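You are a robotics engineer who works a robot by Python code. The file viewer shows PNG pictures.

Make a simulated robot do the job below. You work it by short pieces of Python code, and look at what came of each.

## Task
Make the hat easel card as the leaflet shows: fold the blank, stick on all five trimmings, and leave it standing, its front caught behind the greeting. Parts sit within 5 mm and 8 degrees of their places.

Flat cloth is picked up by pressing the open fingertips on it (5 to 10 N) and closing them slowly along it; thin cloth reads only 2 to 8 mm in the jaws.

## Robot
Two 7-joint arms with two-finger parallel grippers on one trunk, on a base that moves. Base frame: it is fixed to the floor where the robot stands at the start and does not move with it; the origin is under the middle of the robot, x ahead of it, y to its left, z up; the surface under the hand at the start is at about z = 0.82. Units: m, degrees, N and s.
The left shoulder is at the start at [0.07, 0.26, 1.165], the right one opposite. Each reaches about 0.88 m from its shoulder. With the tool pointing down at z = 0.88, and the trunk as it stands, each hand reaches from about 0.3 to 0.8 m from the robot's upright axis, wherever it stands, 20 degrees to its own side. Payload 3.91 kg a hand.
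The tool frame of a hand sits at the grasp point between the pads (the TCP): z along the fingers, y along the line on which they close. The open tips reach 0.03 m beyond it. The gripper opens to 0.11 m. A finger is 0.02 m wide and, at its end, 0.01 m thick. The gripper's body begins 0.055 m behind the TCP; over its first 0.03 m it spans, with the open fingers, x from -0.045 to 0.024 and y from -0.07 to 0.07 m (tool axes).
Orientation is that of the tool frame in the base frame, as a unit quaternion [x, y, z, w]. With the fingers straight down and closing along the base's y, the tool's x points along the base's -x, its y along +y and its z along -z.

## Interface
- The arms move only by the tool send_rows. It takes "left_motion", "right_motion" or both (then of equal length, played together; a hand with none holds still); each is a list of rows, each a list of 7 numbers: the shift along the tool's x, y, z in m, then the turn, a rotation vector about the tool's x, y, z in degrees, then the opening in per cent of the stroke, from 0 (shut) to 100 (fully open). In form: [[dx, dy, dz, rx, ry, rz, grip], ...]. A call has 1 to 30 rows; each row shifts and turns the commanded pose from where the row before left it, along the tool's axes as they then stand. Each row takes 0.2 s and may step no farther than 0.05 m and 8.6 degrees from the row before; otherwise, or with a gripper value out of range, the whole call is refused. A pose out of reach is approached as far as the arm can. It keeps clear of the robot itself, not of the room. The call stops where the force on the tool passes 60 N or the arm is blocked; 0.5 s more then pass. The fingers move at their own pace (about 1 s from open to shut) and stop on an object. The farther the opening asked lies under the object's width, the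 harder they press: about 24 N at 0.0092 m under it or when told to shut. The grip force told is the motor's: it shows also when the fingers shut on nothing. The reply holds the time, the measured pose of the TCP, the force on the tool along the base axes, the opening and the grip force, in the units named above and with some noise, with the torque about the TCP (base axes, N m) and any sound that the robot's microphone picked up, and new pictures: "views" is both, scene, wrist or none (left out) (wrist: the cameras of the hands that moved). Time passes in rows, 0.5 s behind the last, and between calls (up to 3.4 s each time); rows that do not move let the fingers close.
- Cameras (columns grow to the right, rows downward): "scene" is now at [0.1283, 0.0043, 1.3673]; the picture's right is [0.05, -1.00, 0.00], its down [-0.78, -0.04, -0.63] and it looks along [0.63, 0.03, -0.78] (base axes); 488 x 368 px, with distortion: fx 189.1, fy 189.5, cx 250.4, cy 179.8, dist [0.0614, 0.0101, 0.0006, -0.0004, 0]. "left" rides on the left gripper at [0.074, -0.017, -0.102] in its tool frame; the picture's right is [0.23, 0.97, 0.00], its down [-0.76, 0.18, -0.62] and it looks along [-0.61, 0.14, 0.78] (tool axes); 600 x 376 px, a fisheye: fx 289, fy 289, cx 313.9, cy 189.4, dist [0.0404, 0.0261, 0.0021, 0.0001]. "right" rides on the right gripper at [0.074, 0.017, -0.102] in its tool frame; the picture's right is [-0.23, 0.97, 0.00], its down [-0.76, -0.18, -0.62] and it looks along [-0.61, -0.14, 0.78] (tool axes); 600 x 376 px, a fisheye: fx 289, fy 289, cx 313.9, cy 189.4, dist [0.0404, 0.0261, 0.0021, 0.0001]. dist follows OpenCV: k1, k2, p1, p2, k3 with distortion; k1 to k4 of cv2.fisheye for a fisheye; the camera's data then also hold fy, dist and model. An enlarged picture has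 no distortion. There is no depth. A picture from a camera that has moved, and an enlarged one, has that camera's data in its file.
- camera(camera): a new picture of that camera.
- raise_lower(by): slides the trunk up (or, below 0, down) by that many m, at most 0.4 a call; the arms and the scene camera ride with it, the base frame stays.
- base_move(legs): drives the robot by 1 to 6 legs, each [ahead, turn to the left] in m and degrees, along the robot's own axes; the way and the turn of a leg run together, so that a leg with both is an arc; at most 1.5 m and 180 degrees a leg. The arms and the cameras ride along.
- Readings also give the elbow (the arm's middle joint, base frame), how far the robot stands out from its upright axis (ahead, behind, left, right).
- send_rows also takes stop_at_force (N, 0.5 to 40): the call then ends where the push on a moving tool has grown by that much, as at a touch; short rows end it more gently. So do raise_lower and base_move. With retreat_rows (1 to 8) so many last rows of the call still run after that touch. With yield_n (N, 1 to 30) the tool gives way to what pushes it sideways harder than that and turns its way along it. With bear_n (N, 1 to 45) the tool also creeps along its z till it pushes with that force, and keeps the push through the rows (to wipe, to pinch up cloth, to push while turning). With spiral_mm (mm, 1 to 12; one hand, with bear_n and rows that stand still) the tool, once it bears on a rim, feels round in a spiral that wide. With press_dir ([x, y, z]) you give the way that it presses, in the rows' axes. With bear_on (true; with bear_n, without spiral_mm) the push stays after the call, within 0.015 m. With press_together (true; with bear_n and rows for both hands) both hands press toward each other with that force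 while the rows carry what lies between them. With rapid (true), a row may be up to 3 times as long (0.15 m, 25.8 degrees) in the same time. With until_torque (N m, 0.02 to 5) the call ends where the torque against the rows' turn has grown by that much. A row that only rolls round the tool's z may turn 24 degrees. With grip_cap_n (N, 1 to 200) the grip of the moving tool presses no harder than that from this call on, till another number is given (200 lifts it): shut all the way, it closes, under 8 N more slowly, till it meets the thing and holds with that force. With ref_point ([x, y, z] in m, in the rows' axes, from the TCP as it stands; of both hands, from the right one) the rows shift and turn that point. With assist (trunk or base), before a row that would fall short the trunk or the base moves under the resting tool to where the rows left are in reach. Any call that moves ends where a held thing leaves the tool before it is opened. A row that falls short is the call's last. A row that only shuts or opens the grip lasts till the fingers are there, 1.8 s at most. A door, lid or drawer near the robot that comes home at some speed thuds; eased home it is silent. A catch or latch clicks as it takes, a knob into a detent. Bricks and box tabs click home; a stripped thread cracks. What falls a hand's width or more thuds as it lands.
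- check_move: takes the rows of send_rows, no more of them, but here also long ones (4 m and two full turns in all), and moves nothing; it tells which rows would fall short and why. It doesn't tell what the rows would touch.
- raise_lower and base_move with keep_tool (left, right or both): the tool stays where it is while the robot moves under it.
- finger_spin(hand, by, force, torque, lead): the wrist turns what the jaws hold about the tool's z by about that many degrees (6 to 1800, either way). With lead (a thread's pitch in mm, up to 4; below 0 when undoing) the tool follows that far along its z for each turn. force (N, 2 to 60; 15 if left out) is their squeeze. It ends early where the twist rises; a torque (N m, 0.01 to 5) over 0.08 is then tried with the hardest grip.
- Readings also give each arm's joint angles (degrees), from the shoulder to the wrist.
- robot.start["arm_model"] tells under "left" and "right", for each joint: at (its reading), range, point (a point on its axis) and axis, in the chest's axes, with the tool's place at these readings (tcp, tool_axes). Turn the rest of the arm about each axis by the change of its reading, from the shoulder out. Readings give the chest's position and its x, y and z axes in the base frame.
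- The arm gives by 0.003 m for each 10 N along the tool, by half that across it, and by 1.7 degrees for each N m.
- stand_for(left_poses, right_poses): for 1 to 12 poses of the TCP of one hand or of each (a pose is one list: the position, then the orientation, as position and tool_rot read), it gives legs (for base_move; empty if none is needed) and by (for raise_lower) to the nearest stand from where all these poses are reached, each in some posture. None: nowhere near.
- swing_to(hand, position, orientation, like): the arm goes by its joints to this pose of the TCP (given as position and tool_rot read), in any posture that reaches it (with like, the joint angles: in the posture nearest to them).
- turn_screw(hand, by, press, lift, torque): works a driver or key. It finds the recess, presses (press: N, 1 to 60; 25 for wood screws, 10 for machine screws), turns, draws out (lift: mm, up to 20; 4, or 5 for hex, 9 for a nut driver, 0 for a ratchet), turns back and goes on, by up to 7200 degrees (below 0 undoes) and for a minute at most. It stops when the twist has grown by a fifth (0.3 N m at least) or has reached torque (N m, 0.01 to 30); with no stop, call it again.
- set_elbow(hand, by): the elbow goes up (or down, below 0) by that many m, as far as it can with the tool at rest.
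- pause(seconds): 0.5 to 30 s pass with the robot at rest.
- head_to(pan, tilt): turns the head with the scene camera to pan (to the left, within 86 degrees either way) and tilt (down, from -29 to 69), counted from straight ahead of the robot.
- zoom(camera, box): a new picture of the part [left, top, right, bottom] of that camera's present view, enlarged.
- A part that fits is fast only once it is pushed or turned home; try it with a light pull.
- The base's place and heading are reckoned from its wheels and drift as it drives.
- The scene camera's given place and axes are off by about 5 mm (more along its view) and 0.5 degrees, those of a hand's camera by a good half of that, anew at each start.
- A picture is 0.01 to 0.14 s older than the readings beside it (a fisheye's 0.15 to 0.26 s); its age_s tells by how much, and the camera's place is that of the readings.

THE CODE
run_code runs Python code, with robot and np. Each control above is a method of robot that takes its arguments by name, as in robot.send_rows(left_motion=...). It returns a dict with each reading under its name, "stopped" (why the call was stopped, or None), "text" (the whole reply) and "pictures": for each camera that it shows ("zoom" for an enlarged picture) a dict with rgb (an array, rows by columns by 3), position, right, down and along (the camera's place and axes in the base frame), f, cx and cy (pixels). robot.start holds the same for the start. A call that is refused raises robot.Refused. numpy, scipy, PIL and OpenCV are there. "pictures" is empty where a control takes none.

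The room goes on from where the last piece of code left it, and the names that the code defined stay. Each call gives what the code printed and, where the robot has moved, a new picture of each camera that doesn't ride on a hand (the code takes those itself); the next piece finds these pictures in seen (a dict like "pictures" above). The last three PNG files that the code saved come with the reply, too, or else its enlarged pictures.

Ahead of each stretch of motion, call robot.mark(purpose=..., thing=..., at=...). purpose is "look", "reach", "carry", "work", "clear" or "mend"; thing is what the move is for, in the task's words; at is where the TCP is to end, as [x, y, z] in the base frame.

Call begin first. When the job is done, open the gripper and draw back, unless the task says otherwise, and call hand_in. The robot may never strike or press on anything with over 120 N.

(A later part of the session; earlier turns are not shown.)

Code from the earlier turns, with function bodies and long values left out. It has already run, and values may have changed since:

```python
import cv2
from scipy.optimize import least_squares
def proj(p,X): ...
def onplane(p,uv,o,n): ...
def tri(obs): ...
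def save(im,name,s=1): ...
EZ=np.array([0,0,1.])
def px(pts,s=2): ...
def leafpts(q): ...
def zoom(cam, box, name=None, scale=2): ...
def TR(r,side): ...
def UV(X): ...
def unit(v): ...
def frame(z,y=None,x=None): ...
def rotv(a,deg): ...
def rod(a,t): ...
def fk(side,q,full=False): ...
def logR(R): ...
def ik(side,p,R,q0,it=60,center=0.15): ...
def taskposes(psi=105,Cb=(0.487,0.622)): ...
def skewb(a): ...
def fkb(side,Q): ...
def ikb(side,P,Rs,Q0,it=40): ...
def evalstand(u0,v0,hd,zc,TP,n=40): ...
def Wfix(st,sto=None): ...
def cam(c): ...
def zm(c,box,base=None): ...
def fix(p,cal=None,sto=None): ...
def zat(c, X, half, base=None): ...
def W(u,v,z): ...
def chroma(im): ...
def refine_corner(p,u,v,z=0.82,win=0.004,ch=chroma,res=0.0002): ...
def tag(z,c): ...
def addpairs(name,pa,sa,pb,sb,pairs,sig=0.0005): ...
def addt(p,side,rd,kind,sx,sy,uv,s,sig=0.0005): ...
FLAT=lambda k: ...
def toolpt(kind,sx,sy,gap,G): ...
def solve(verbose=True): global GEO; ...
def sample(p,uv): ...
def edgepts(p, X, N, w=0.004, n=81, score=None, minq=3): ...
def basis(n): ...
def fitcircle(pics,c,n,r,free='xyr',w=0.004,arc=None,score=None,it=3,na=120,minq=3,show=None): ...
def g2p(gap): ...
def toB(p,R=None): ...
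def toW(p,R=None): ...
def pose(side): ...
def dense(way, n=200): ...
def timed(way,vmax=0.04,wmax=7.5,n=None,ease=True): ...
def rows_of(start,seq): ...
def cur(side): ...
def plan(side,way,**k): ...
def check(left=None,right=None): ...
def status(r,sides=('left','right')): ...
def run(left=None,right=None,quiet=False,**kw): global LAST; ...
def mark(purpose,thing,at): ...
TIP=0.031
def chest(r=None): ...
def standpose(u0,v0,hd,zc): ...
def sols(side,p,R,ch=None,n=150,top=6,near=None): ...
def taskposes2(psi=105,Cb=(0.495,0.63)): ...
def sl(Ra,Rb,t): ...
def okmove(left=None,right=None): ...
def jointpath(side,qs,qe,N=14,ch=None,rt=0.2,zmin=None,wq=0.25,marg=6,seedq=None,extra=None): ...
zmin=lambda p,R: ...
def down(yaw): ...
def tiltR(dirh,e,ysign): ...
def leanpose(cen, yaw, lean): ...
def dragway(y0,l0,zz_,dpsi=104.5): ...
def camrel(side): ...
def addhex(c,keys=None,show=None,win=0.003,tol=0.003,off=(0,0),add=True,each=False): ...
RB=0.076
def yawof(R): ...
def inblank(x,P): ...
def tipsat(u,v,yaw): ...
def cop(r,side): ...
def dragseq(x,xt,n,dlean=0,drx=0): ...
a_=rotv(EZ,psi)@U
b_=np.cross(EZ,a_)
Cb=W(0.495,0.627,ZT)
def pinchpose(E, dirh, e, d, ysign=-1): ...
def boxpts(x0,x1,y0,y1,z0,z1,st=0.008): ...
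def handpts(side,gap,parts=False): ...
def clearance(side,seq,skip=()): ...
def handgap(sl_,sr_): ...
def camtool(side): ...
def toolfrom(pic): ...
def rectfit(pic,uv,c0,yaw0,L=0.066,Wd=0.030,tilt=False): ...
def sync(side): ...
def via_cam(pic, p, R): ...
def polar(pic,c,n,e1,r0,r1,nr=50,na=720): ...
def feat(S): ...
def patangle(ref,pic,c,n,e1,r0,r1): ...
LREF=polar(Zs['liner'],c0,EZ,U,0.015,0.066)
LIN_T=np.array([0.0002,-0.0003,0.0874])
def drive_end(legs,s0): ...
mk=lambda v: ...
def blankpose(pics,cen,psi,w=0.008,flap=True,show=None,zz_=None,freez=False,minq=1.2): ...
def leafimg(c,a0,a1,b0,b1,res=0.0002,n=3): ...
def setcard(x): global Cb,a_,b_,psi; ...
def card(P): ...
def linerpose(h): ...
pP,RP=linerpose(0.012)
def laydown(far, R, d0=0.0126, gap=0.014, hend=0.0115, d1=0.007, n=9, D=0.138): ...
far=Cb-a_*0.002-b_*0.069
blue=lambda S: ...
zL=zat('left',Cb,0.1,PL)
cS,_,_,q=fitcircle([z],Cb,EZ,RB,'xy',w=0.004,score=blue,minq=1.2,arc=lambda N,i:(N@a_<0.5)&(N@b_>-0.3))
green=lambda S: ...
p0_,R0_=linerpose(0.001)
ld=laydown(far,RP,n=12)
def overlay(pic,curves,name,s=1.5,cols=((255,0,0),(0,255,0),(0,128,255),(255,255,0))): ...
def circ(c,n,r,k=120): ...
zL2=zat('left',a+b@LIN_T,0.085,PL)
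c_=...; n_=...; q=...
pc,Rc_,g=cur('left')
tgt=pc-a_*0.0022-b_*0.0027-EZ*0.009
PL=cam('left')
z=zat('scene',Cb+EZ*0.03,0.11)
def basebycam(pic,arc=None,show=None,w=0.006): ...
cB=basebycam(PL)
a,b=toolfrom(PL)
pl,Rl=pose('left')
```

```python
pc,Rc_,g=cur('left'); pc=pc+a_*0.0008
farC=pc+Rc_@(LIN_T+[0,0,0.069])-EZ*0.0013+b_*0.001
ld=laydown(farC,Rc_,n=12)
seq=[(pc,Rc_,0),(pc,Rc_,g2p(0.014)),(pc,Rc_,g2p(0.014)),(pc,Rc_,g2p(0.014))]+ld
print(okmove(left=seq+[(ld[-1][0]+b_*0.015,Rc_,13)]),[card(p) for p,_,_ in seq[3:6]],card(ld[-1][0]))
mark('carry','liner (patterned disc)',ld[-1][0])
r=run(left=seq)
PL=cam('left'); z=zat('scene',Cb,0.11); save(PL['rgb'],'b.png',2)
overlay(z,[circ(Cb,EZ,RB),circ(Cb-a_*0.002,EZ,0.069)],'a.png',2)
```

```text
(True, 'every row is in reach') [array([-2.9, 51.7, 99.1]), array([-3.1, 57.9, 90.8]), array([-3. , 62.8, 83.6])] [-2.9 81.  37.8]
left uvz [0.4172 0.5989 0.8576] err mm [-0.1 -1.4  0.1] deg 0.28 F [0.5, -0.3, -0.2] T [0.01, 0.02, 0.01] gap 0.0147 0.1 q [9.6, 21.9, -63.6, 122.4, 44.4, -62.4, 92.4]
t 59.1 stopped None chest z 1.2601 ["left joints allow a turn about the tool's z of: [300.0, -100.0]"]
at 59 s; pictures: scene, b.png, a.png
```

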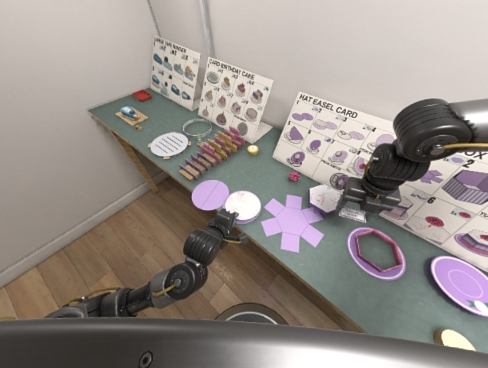

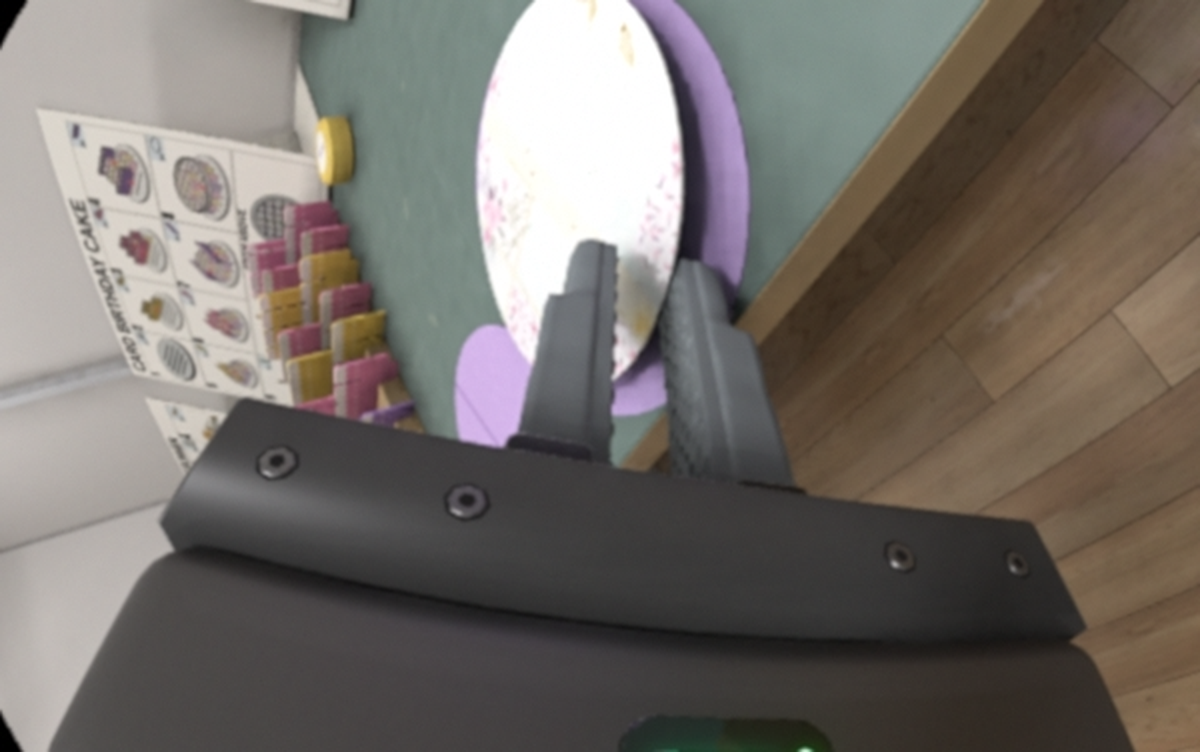

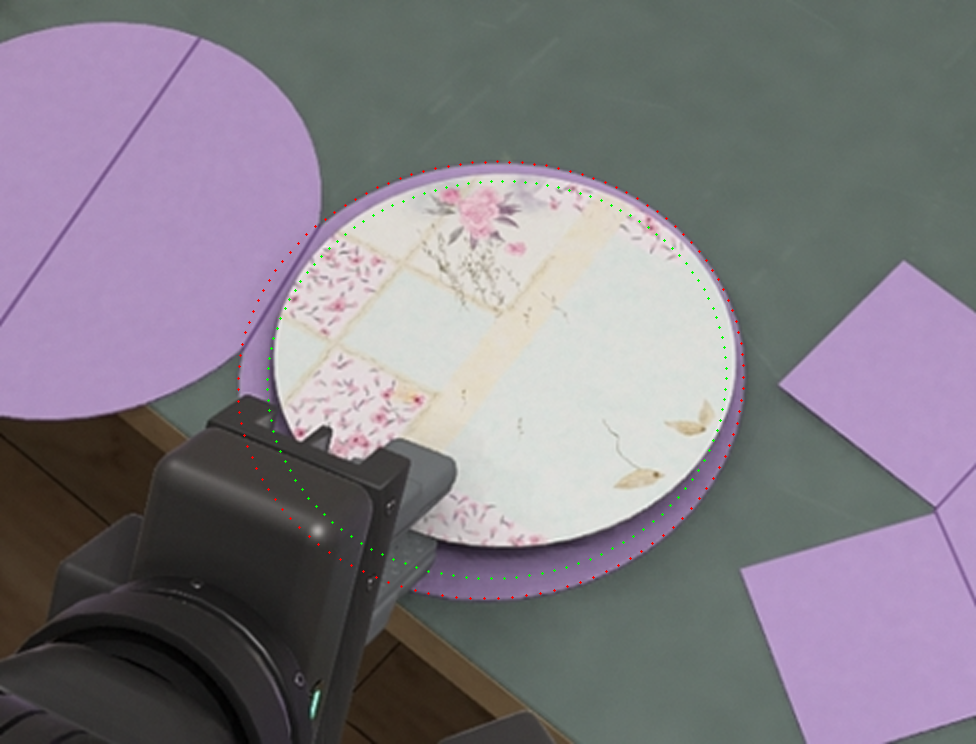

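```python
def fitmodel(pic,model,x0,w=0.004,score=None,minq=1.0,it=3,scale=None,fixed=None):
    # model(x) -> centre, normal, radius, mask function
    x=np.array(x0,float); f=fix(pic)
    for k in range(it):
        c,n,r_,arc=model(x); P=circ(c,n,r_); N=(P-c)/r_; m=arc(N); uv,ok,tt=edgepts(pic,P[m],N[m],w=w if k==0 else 0.002,score=score,minq=minq)
        def res(x): c,n,r_,_=model(x); return np.linalg.norm(onplane(f,uv,c,n)-c,axis=1)-r_
        s=least_squares(res,x,loss='cauchy',f_scale=0.0003,x_scale=0.001); x=s.x
    return x,(len(uv),int((np.abs(s.fun)<0.0005).sum()))
def lean_model(C0):
    def m(x):
        th=np.arcsin(x[2]/0.138); farp=C0+a_*x[0]+b_*x[1]+EZ*0.0006; d=b_*np.cos(th)+EZ*np.sin(th)
        return farp+d*0.069,np.cross(a_,d),0.069,(lambda N:N@b_<0.85)
    return m
xx,q=fitmodel(z,lean_model(Cb),[-0.002,-0.069,0.016],score=green,w=0.006); print('scene',xx*1000,q)
c_,n_,_,_=lean_model(Cb)(xx); print(patangle(LREF,z,c_,n_,a_,0.015,0.066))
cB=basebycam(PL,arc=lambda N,i:(N@b_>0.0)&(N@a_<0.85))
zL2=zat('left',Cb,0.1,PL)
xx2,q=fitmodel(zL2,lean_model(cB),xx,score=green,w=0.006); print('left',xx2*1000,q)
c_,n_,_,_=lean_model(cB)(xx2); overlay(zL2,[circ(cB,EZ,RB),circ(c_,n_,0.069)],'a.png',2)
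save(zm('left',[290,100,400,210],PL)['rgb'],'b.png',1.5)
```

```text
scene [ -3.5281 -71.9587  14.1923] (98, 97)
(np.float64(0.5024226596578956), np.float32(0.961339))
base by left [-1.4 -4.2  0.8] (45, 38, 0.05)
left [ -2.8421 -74.0202  11.1706] (85, 41)
at 59 s; pictures: a.png, b.png
```

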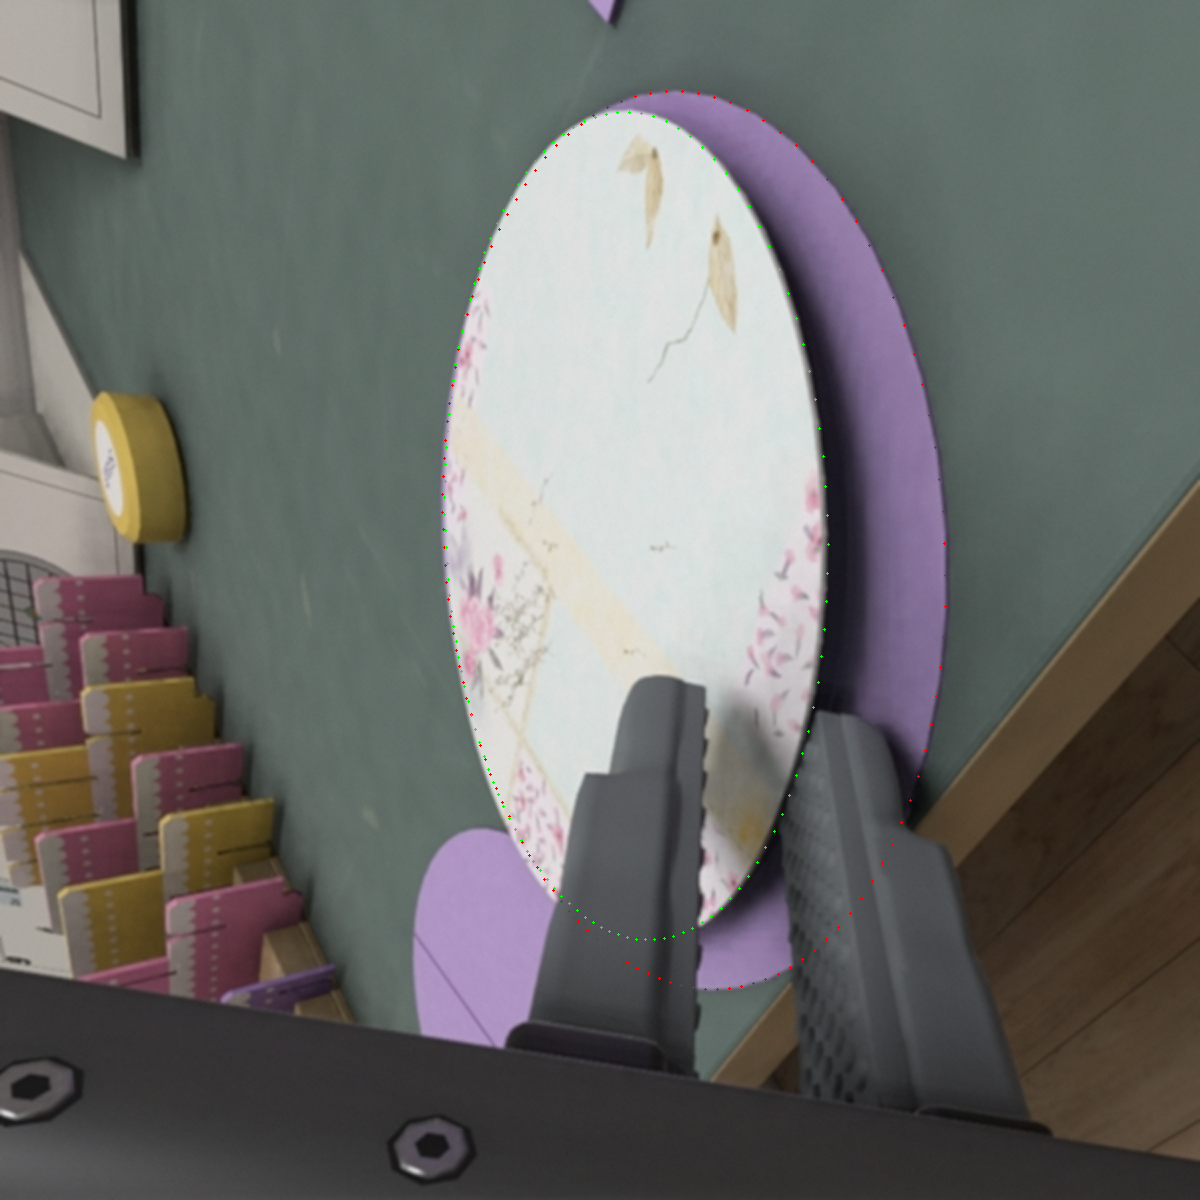

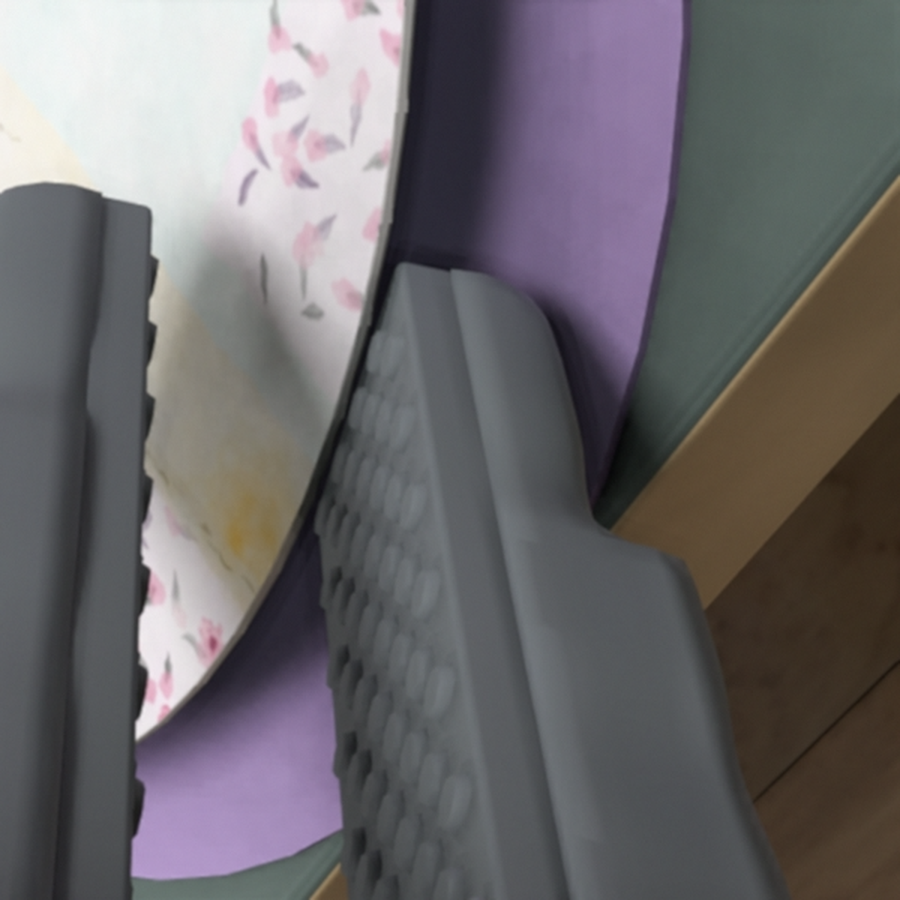

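```python
a,b=toolfrom(PL)
zN=zm('left',[290,100,400,210],PL)
def m2(x): return lean_model(cB)(x)[:3]+((lambda N:(N@b_>-0.5)&(N@b_<0.97)),)
xx3,q=fitmodel(zL2,m2,xx,score=green,w=0.004); print('left, near half',xx3*1000,q)
for nm,xv in (('scene',xx),('left',xx3)):
    c_,n_,_,_=lean_model(cB)(xv); near=c_+unit(b_-np.dot(b_,n_)*n_)*0.069; print(nm,'near edge in tool',((near-a)@b*1000).round(1))
print('lower tip corner',card(a+b@[0,0.00735+0.0105,TIP])-card(cB),'pad tip',card(a+b@[0,0.00735,TIP])-card(cB))
c_,n_,_,_=lean_model(cB)(xx); c3,n3,_,_=lean_model(cB)(xx3)
overlay(zN,[circ(c_,n_,0.069,400),circ(c3,n3,0.069,400),a+np.array([[x_,0.00735,TIP] for x_ in np.linspace(-.01,.01,20)])@b.T],'a.png',2)
```

```text
left, near half [ -3.079  -73.2593  12.2486] (57, 43)
scene near edge in tool [-0.   6.6 27.4]
left near edge in tool [-0.5  7.5 29.5]
lower tip corner [-3.6 69.3  3.7] pad tip [-3.6 62.9 12. ]
at 59 s; pictures: a.png
```

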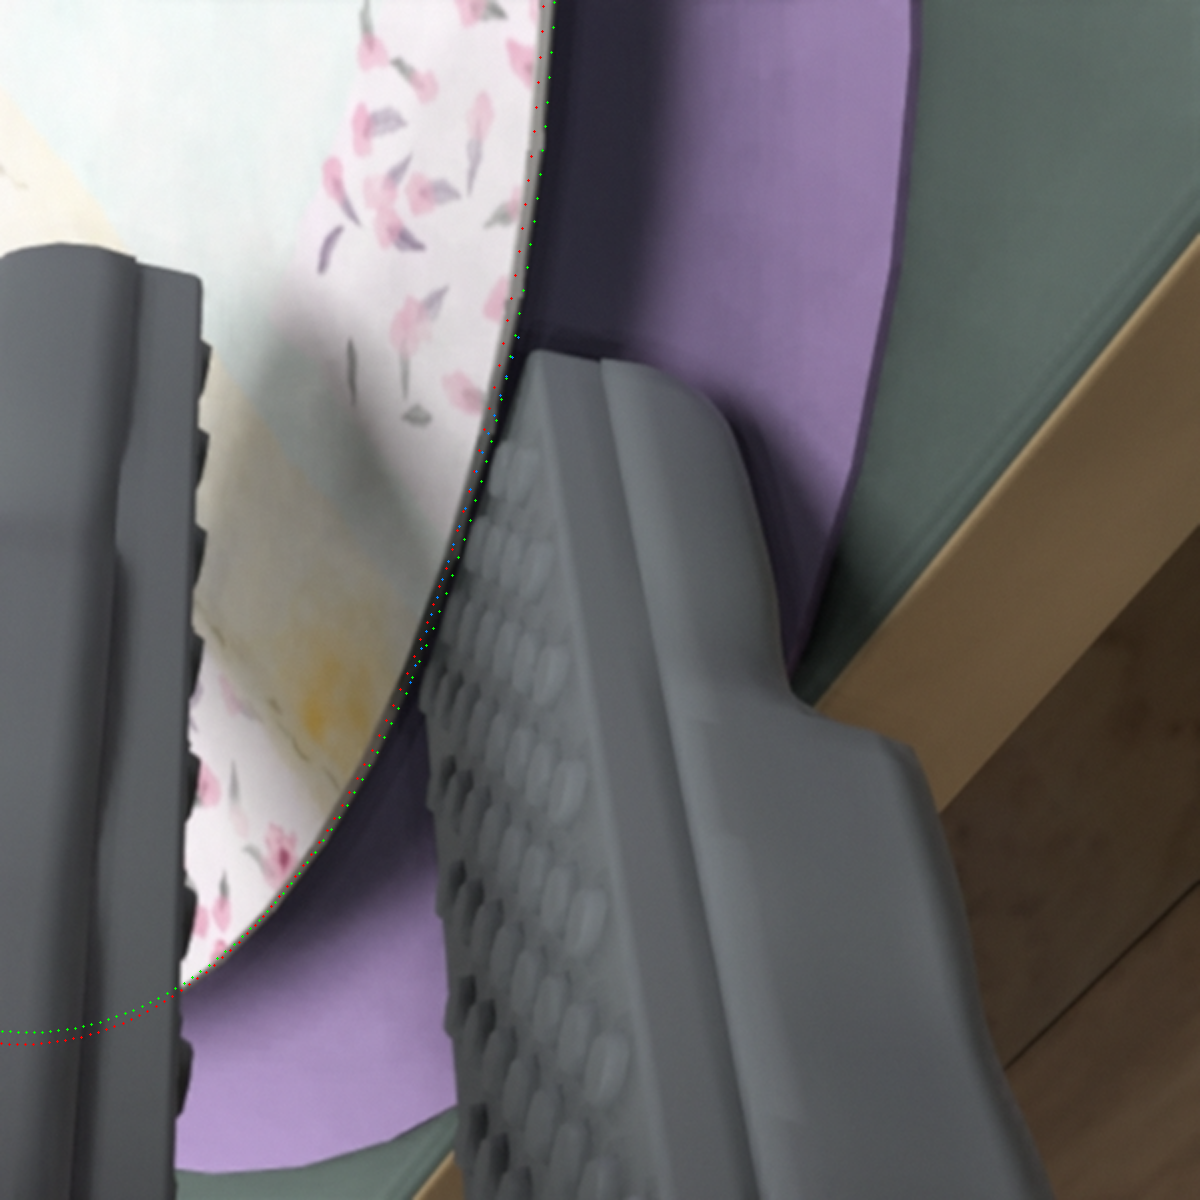

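```python
def pitchabout(p,R,loc,e1,shift,n,g,pw=0.5):
    piv=p+R@loc; e0=np.degrees(np.arcsin(-R[2,2])); ax=unit(np.cross(R[:,2],-EZ)); out=[]
    for t_ in np.linspace(0,1,n+1)[1:]:
        s_=(1-np.cos(np.pi*t_))/2; S=rotv(ax,(e1-e0)*s_)@R; out.append((piv+np.asarray(shift)*t_**pw-S@loc,S,g))
    return out
pc,Rc_,g=cur('left')
seq=pitchabout(pc,Rc_,np.array([0,0.0074,0.028]),6,EZ*0.0025-b_*0.0012,8,g)
print(np.degrees(np.arcsin(-seq[-1][1][2,2])),okmove(left=seq))
P=card(seq[-1][0]+handpts('left',0.014)@seq[-1][1].T); m=(P[:,2]<1.5); print('nearest b of what is lower than the card',P[m][:,1].min(), UV(seq[-1][0]+handpts('left',0.014)@seq[-1][1].T)[m][:,0].max())
mark('mend','liner (patterned disc)',seq[-1][0])
r=run(left=seq,stop_at_force=5) if False else run(left=seq)
PL=cam('left'); z=zat('scene',Cb,0.11)
xx,q=fitmodel(z,lean_model(Cb),xx,score=green,w=0.006); print('scene',xx*1000,q)
c_,n_,_,_=lean_model(Cb)(xx); overlay(z,[circ(Cb,EZ,RB),circ(c_,n_,0.069)],'a.png',2)
save(zm('left',[290,100,400,210],PL)['rgb'],'b.png',1.5)
```

```text
6.0 (True, 'every row is in reach')
nearest b of what is lower than the card 147.7 0.35850738927686726
left uvz [0.409  0.5978 0.8477] err mm [ 0.1 -0.4  0.5] deg 0.29 F [0.3, 0.3, -0.2] T [0.0, 0.0, 0.01] gap 0.0147 0.0 q [2.6, 25.2, -68.5, 108.5, 47.4, -11.5, 101.0]
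t 61.7 stopped None chest z 1.26 ["left joints allow a turn about the tool's z of: [280.0, -80.0]"]
scene [ -2.9    -74.8005  16.2188] (99, 93)
at 62 s; pictures: scene, a.png, b.png
```

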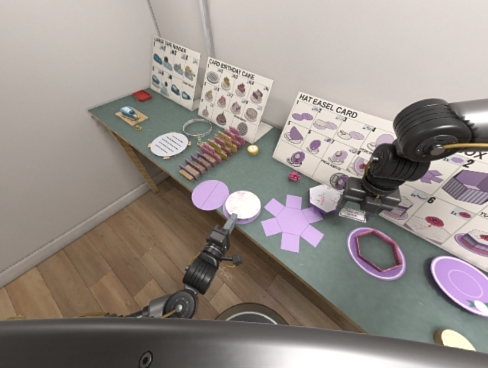

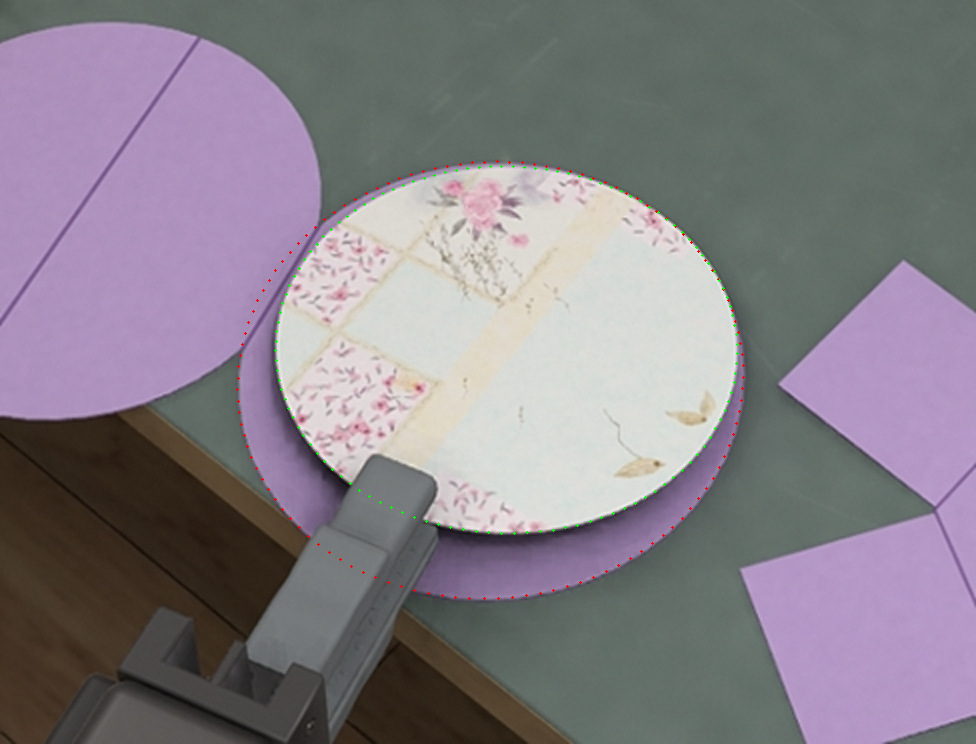

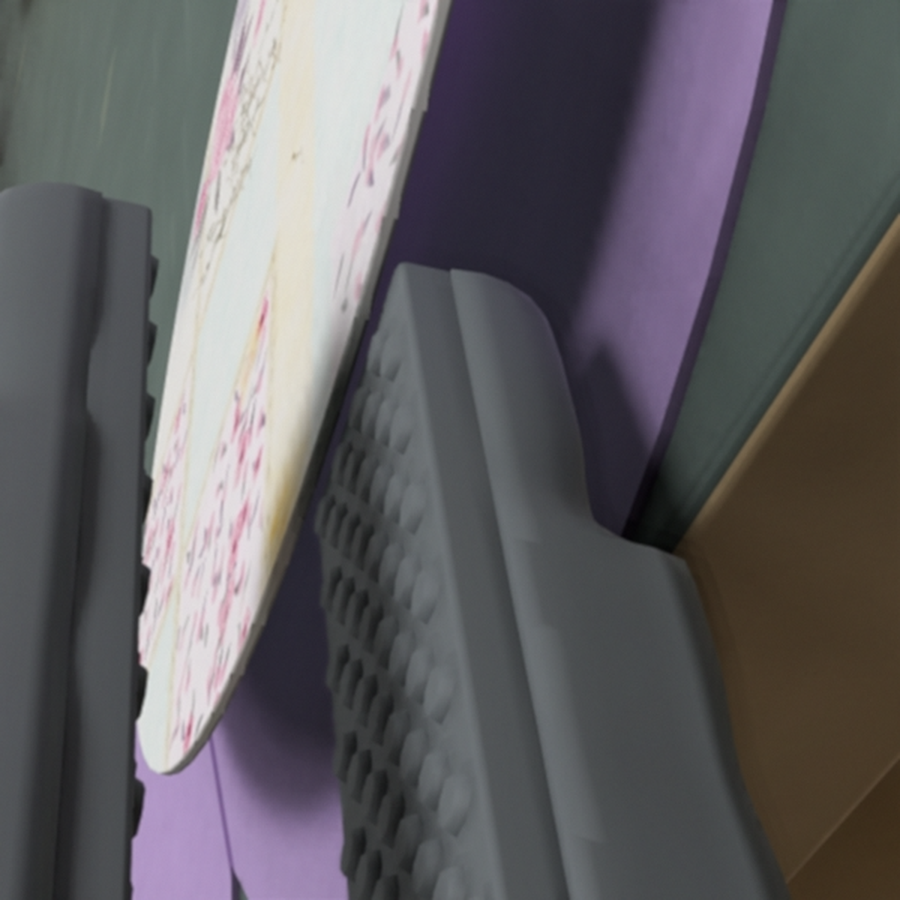

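```python
pc,Rc_,g=cur('left')
q1=pc-EZ*0.004-b_*0.0005
seq=[(pc,Rc_,g2p(0.010)),(pc-EZ*0.001,Rc_,g2p(0.006)),(pc-EZ*0.003-b_*0.0003,Rc_,0.2),(q1,Rc_,0.2),(q1,Rc_,0.2),(q1,Rc_,0.2)]
mark('mend','liner (patterned disc)',q1)
r=run(left=seq,grip_cap_n=3)
PL=cam('left'); z=zat('scene',Cb,0.11)
xx,q=fitmodel(z,lean_model(Cb),xx,score=green,w=0.006); print('scene',xx*1000,q)
save(zat('scene',Cb+b_*0.06+EZ*0.015,0.035)['rgb'],'a.png',2)
save(zm('left',[280,100,390,210],PL)['rgb'],'b.png',1.5)
```

```text
left uvz [0.4092 0.5979 0.8425] err mm [-0.2 -0.3 -0.7] deg 0.24 F [0.24, -0.05, 0.25] T [-0.01, -0.03, 0.0] gap 0.0012 0.6 q [2.5, 25.0, -68.5, 107.5, 47.2, -10.9, 101.5]
t 63.3 stopped None chest z 1.26 ["left joints allow a turn about the tool's z of: [280.0, -80.0]"]
scene [ -2.8534 -75.1498  18.4187] (99, 96)
at 63 s; pictures: scene, a.png, b.png
```

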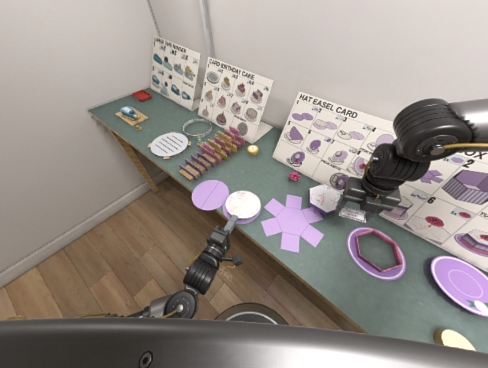

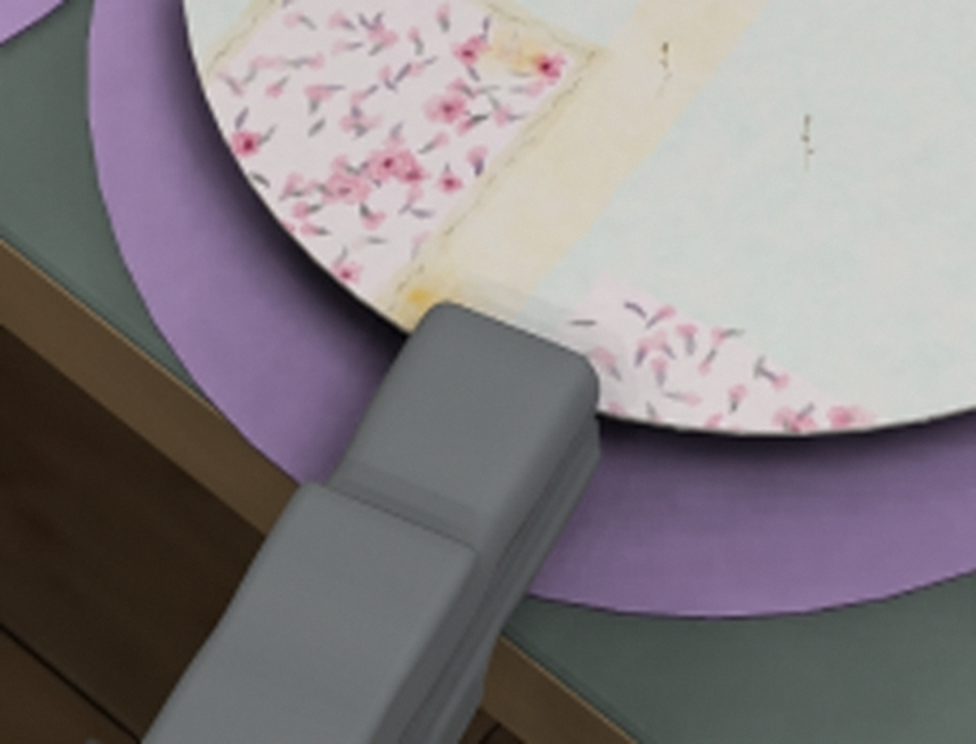

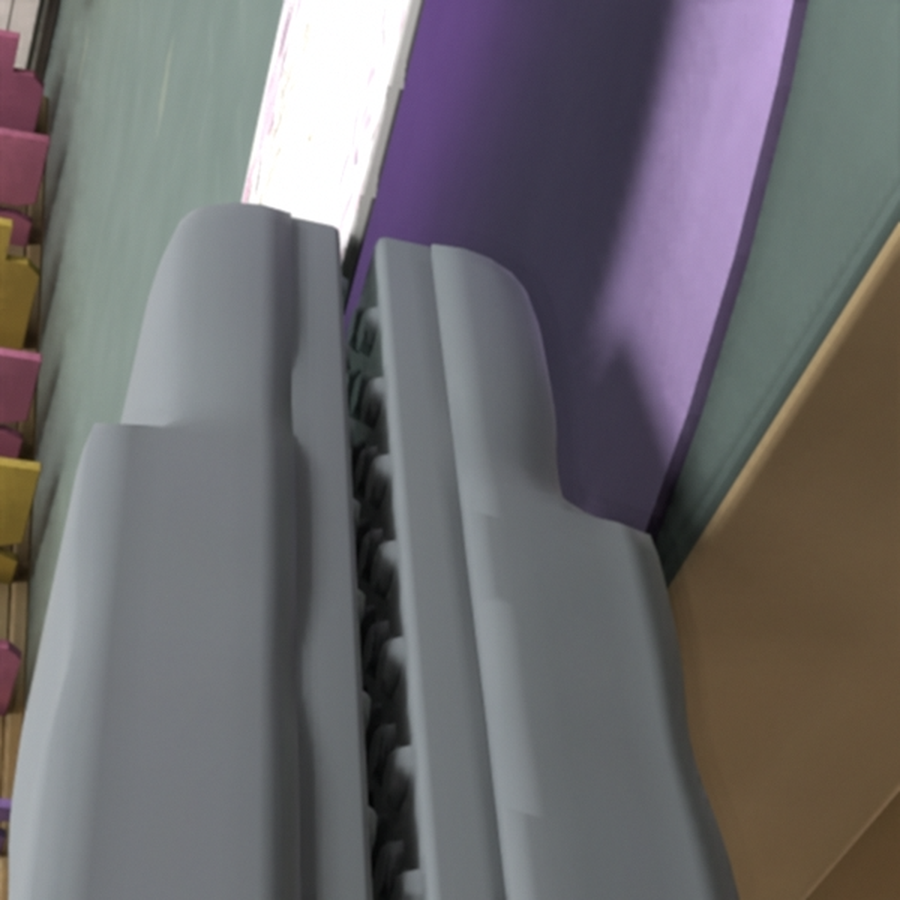

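```python
r=robot.pause(seconds=1.0); LAST=r; status(r,['left'])
PL=cam('left'); cB=basebycam(PL,arc=lambda N,i:(N@b_>0.0)&(N@a_<0.85)); a,b=toolfrom(PL); print('tips',card(a+b@[0,0,TIP])-card(cB),'readings',card(pose('left')[0]+pose('left')[1]@[0,0,TIP]),'liner near edge b',xx[1]*1000+138*np.cos(np.arcsin(xx[2]/0.138)))
```

```text
left uvz [0.4092 0.5979 0.8425] err mm [-0.2 -0.3 -0.7] deg 0.26 F [0.41, 0.16, -0.14] T [0.01, -0.03, 0.01] gap 0.0012 0.3 q [2.5, 25.0, -68.5, 107.5, 47.2, -10.9, 101.5]
t 64.3 stopped None chest z 1.26 []
base by left [3.3 3.3 1. ] (15, 5, 0.94)
tips [-7.2 52.7 20.4] readings [-3.2 58.2 19.7] liner near edge b 61.61550969040118
at 64 s; pictures: scene, 423_zoom.png
```

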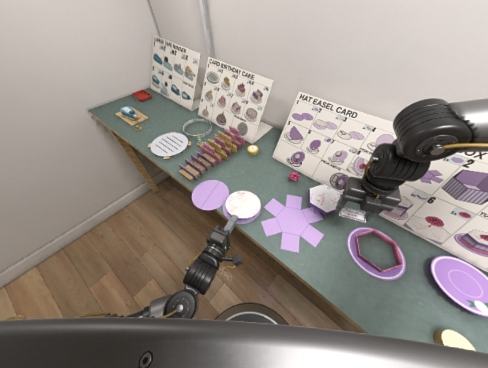

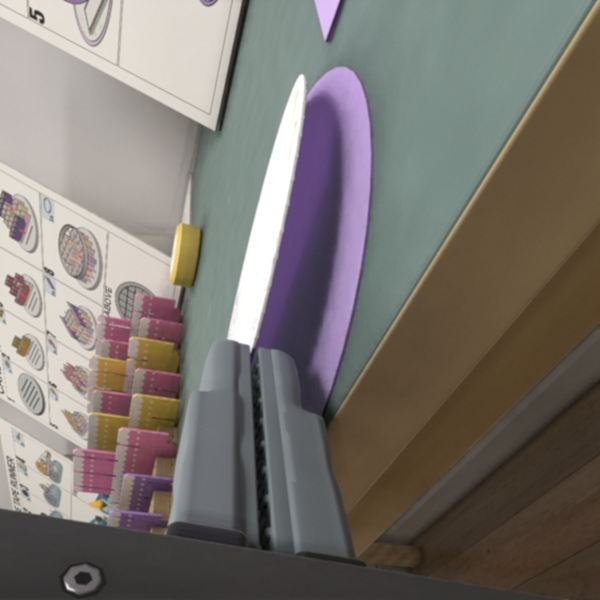

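```python
pc,Rc_,g=cur('left')
mark('mend','liner (patterned disc)',pc+b_*0.006)
r=run(left=[(pc,Rc_,0)]*4)
z=zat('scene',Cb,0.11); xx,q=fitmodel(z,lean_model(Cb),xx,score=green,w=0.006); print('scene',xx*1000,q)
if r['left_gripper_force']>2 and r['left_finger_gap']>0.0003 and xx[2]>0.01:
    tgt=pc+a_*(-0.002-xx[0])+b_*(-0.069-xx[1]+0.0003)-EZ*0.003
    r=run(left=plan('left',[(tgt,Rc_,0)],n=4))
    z=zat('scene',Cb,0.11); xx,q=fitmodel(z,lean_model(Cb),[-0.002,-0.069,xx[2]-0.003],score=green,w=0.008); print('scene',xx*1000,q)
c_,n_,_,_=lean_model(Cb)(xx); print(patangle(LREF,z,c_,n_,a_,0.015,0.066)); overlay(z,[circ(Cb,EZ,RB),circ(c_,n_,0.069)],'a.png',2)
```

```text
left uvz [0.4091 0.598  0.8425] err mm [-0.2 -0.2 -0.7] deg 0.26 F [-0.03, 0.07, -0.16] T [-0.01, 0.0, 0.02] gap 0.0012 0.2 q [2.5, 25.0, -68.5, 107.5, 47.2, -10.9, 101.5]
t 65.2 stopped None chest z 1.26 ["left joints allow a turn about the tool's z of: [280.0, -80.0]"]
scene [ -2.8252 -75.1858  18.4123] (99, 97)
(np.float64(0.008927448652684689), np.float32(0.97693163))
at 65 s; pictures: scene, a.png
```

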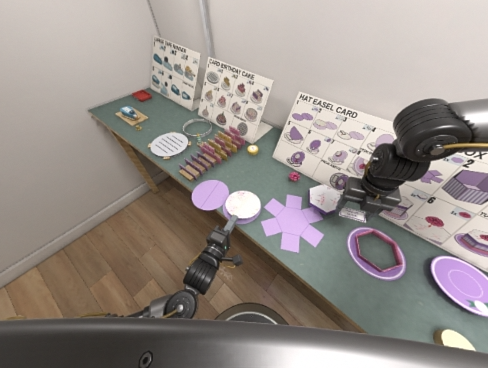

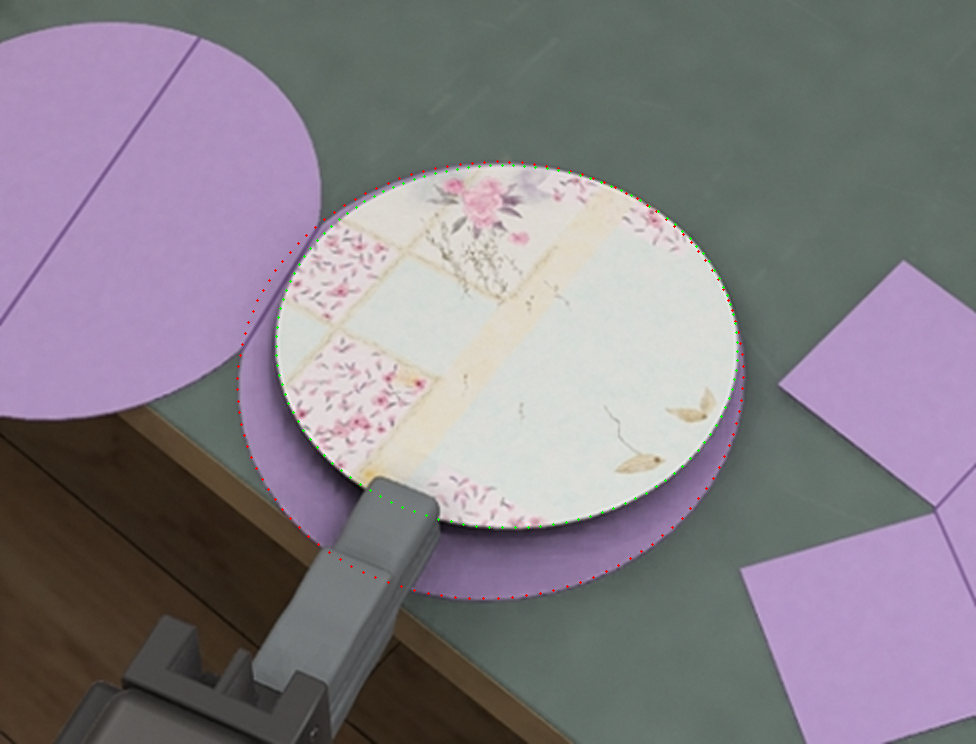

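```python
pc,Rc_,g=cur('left')
r=run(left=[(pc,Rc_,0)]*3,grip_cap_n=8)
if r['left_gripper_force']<2:
    r=run(left=[(pc,Rc_,g2p(0.005))]*2+[(pc,Rc_,0)]*4)
z=zat('scene',Cb,0.11); xx,q=fitmodel(z,lean_model(Cb),xx,score=green,w=0.006); print('scene',xx*1000,q)
if r['left_gripper_force']>2 and r['left_finger_gap']>0.0003 and xx[2]>0.01:
    tgt=pc+a_*(-0.002-xx[0])+b_*(-0.069-xx[1]+0.0003)-EZ*0.003
    r=run(left=plan('left',[(tgt,Rc_,0)],n=4))
    z=zat('scene',Cb,0.11); xx,q=fitmodel(z,lean_model(Cb),[-0.002,-0.069,xx[2]-0.003],score=green,w=0.008); print('scene',xx*1000,q)
c_,n_,_,_=lean_model(Cb)(xx); print(patangle(LREF,z,c_,n_,a_,0.015,0.066)); overlay(z,[circ(Cb,EZ,RB),circ(c_,n_,0.069)],'a.png',2)
save(zm('left',[280,100,390,210])['rgb'],'b.png',1.5)
```

```text
left uvz [0.4092 0.5979 0.8425] err mm [-0.2 -0.3 -0.7] deg 0.26 F [-0.07, -0.13, 0.12] T [0.02, 0.01, -0.01] gap 0.0012 1.5 q [2.5, 25.0, -68.5, 107.5, 47.2, -10.9, 101.5]
t 65.9 stopped None chest z 1.26 ["left joints allow a turn about the tool's z of: [280.0, -80.0]"]
left uvz [0.4093 0.598  0.8422] err mm [-0.  -0.3 -1. ] deg 0.26 F [0.06, 0.25, -0.15] T [-0.01, 0.0, -0.03] gap 0.0001 10.7 q [2.5, 25.0, -68.5, 107.5, 47.2, -10.9, 101.6]
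t 67.5 stopped None chest z 1.26 ["left joints allow a turn about the tool's z of: [280.0, -80.0]"]
scene [ -2.7304 -75.3392  17.7157] (99, 98)
(np.float64(-0.16251450777053833), np.float32(0.9709563))
at 68 s; pictures: scene, a.png, b.png
```

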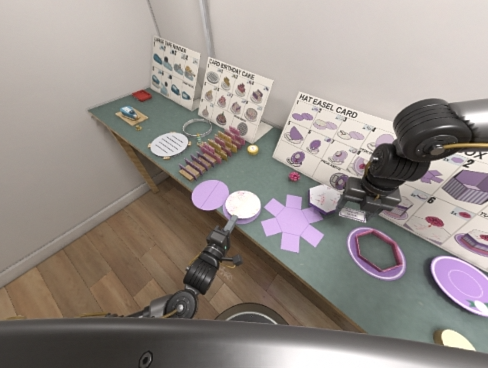

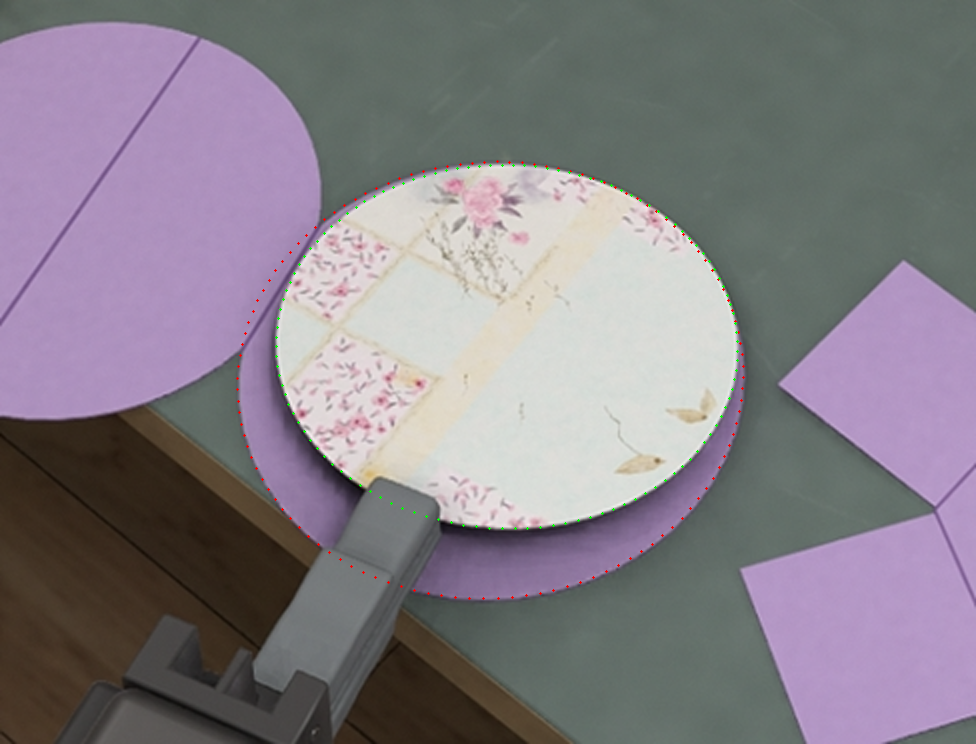

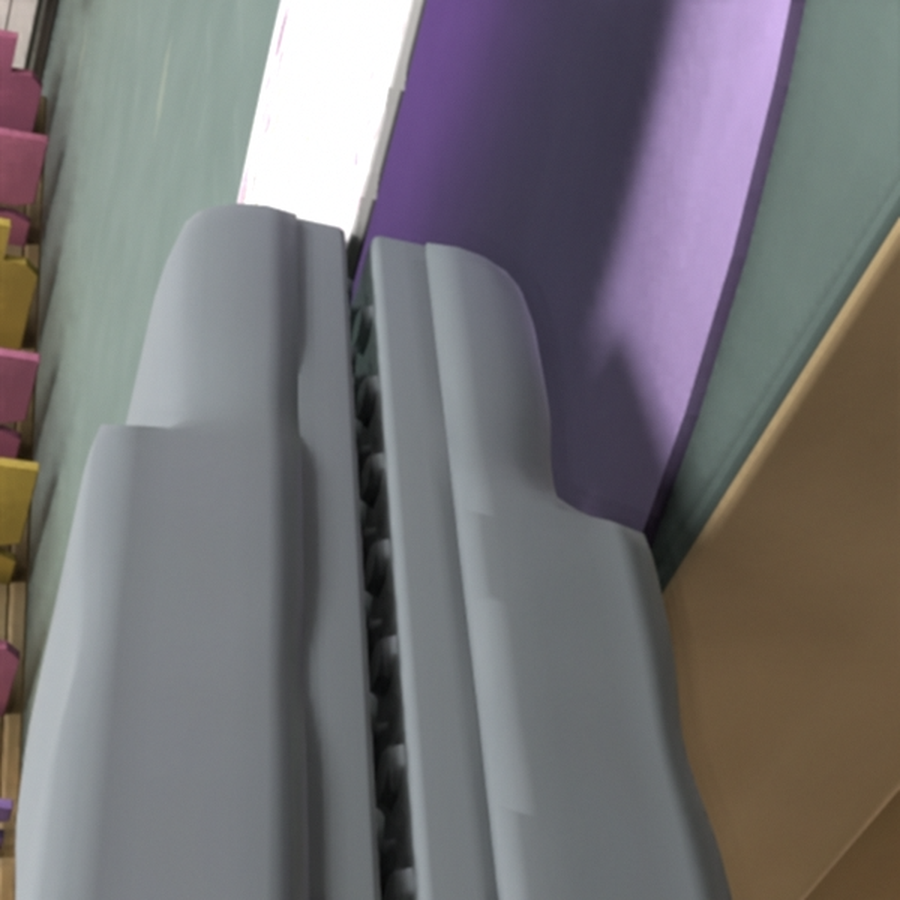

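```python
pc,Rc_,g=cur('left')
tgt=pc+a_*(-0.002-xx[0])+b_*(-0.069-xx[1]+0.0005)-EZ*0.002
mark('mend','liner (patterned disc)',tgt)
r=run(left=plan('left',[(tgt,Rc_,0)],n=4))
z=zat('scene',Cb,0.11); xx,q=fitmodel(z,lean_model(Cb),[-0.002,-0.069,xx[2]-0.002],score=green,w=0.008); print('scene',xx*1000,q)
c_,n_,_,_=lean_model(Cb)(xx); print(patangle(LREF,z,c_,n_,a_,0.015,0.066)); overlay(z,[circ(Cb,EZ,RB),circ(c_,n_,0.069)],'a.png',2)
```

```text
left uvz [0.4026 0.5964 0.8414] err mm [-0.1 -0.8  0.2] deg 0.26 F [0.6, 0.1, 0.3] T [0.02, 0.0, 0.0] gap 0.0001 10.6 q [1.8, 25.5, -68.6, 107.9, 47.5, -10.3, 101.4]
t 68.4 stopped None chest z 1.26 ["left joints allow a turn about the tool's z of: [280.0, -80.0]"]
scene [ -1.9248 -68.9965  16.8028] (99, 99)
(np.float64(-0.1525530070066452), np.float32(0.9751699))
at 68 s; pictures: scene, a.png
```

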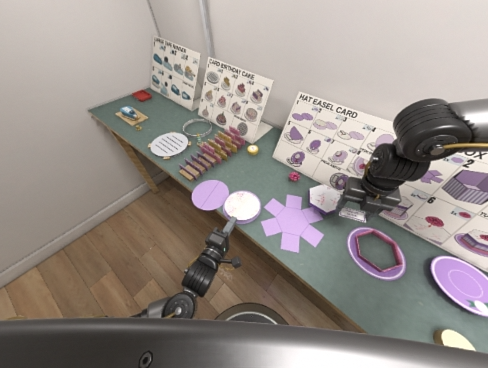

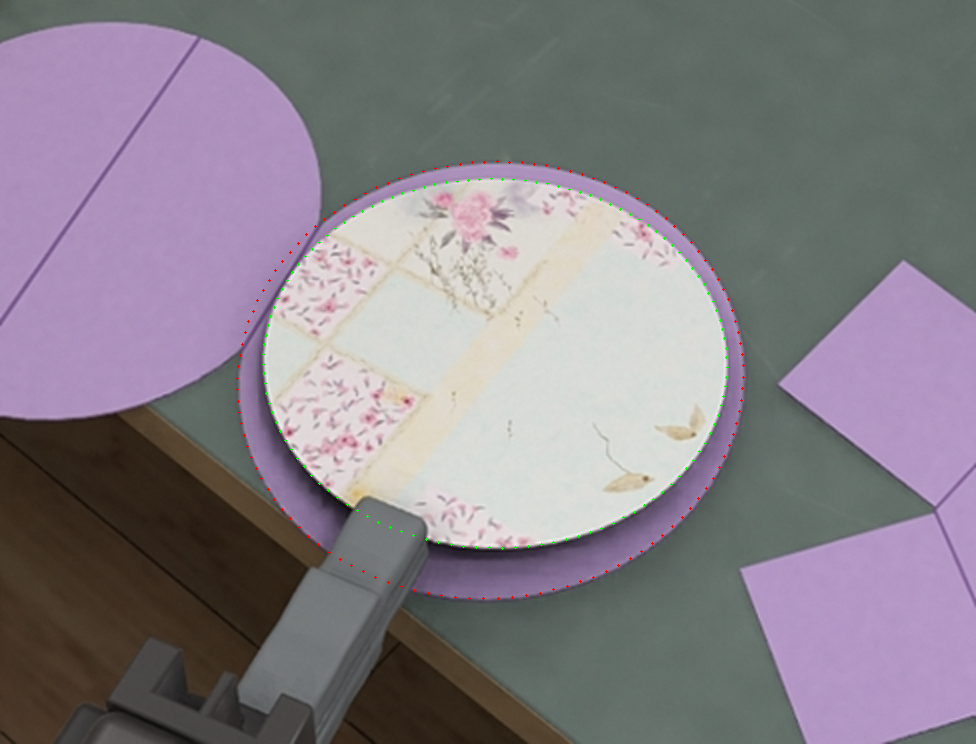

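```python
pc,Rc_,g=cur('left'); g5=g2p(0.005)
seq=[(pc,Rc_,g5)]*3+pitchabout(pc,Rc_,np.array([0,0.0025,0.029]),32,-EZ*0.002,8,g5,pw=1)
pe,Re,_=seq[-1]; seq+=[(pe+b_*0.003,Re,g5),(pe+b_*0.008+EZ*0.002,Re,g5),(pe+b_*0.014+EZ*0.008,Re,g5)]
print(okmove(left=seq),min(card(p+handpts('left',0.005)@R.T)[UV(p+handpts('left',0.005)@R.T)[:,0]>0.415][:,2].min() for p,R,g in seq))
mark('clear','liner (patterned disc)',seq[-1][0])
r=run(left=seq)
z=zat('scene',Cb,0.11); xx,q=fitmodel(z,lean_model(Cb),[-0.002,-0.069,0.0],score=green,w=0.008); print('scene',xx*1000,q)
c_,n_,_,_=lean_model(Cb)(xx); print(patangle(LREF,z,c_,n_,a_,0.015,0.066)); overlay(z,[circ(Cb,EZ,RB),circ(c_,n_,0.069)],'a.png',2)
save(cam('left')['rgb'],'b.png',2)
```

```text
(True, 'every row is in reach') 4.0
left uvz [0.3965 0.5946 0.8603] err mm [ 2.2 -0.9  1.1] deg 0.19 F [0.4, -0.4, -0.9] T [-0.01, 0.03, -0.01] gap 0.0044 0.0 q [4.6, 23.9, -64.6, 124.7, 48.1, -52.2, 88.8]
t 72.0 stopped None chest z 1.2601 ["left joints allow a turn about the tool's z of: [260.0, -90.0]"]
scene [ -1.7297 -69.0406   0.7882] (99, 99)
(np.float64(-0.05832044780254364), np.float32(0.9646931))
at 72 s; pictures: scene, a.png, b.png
```

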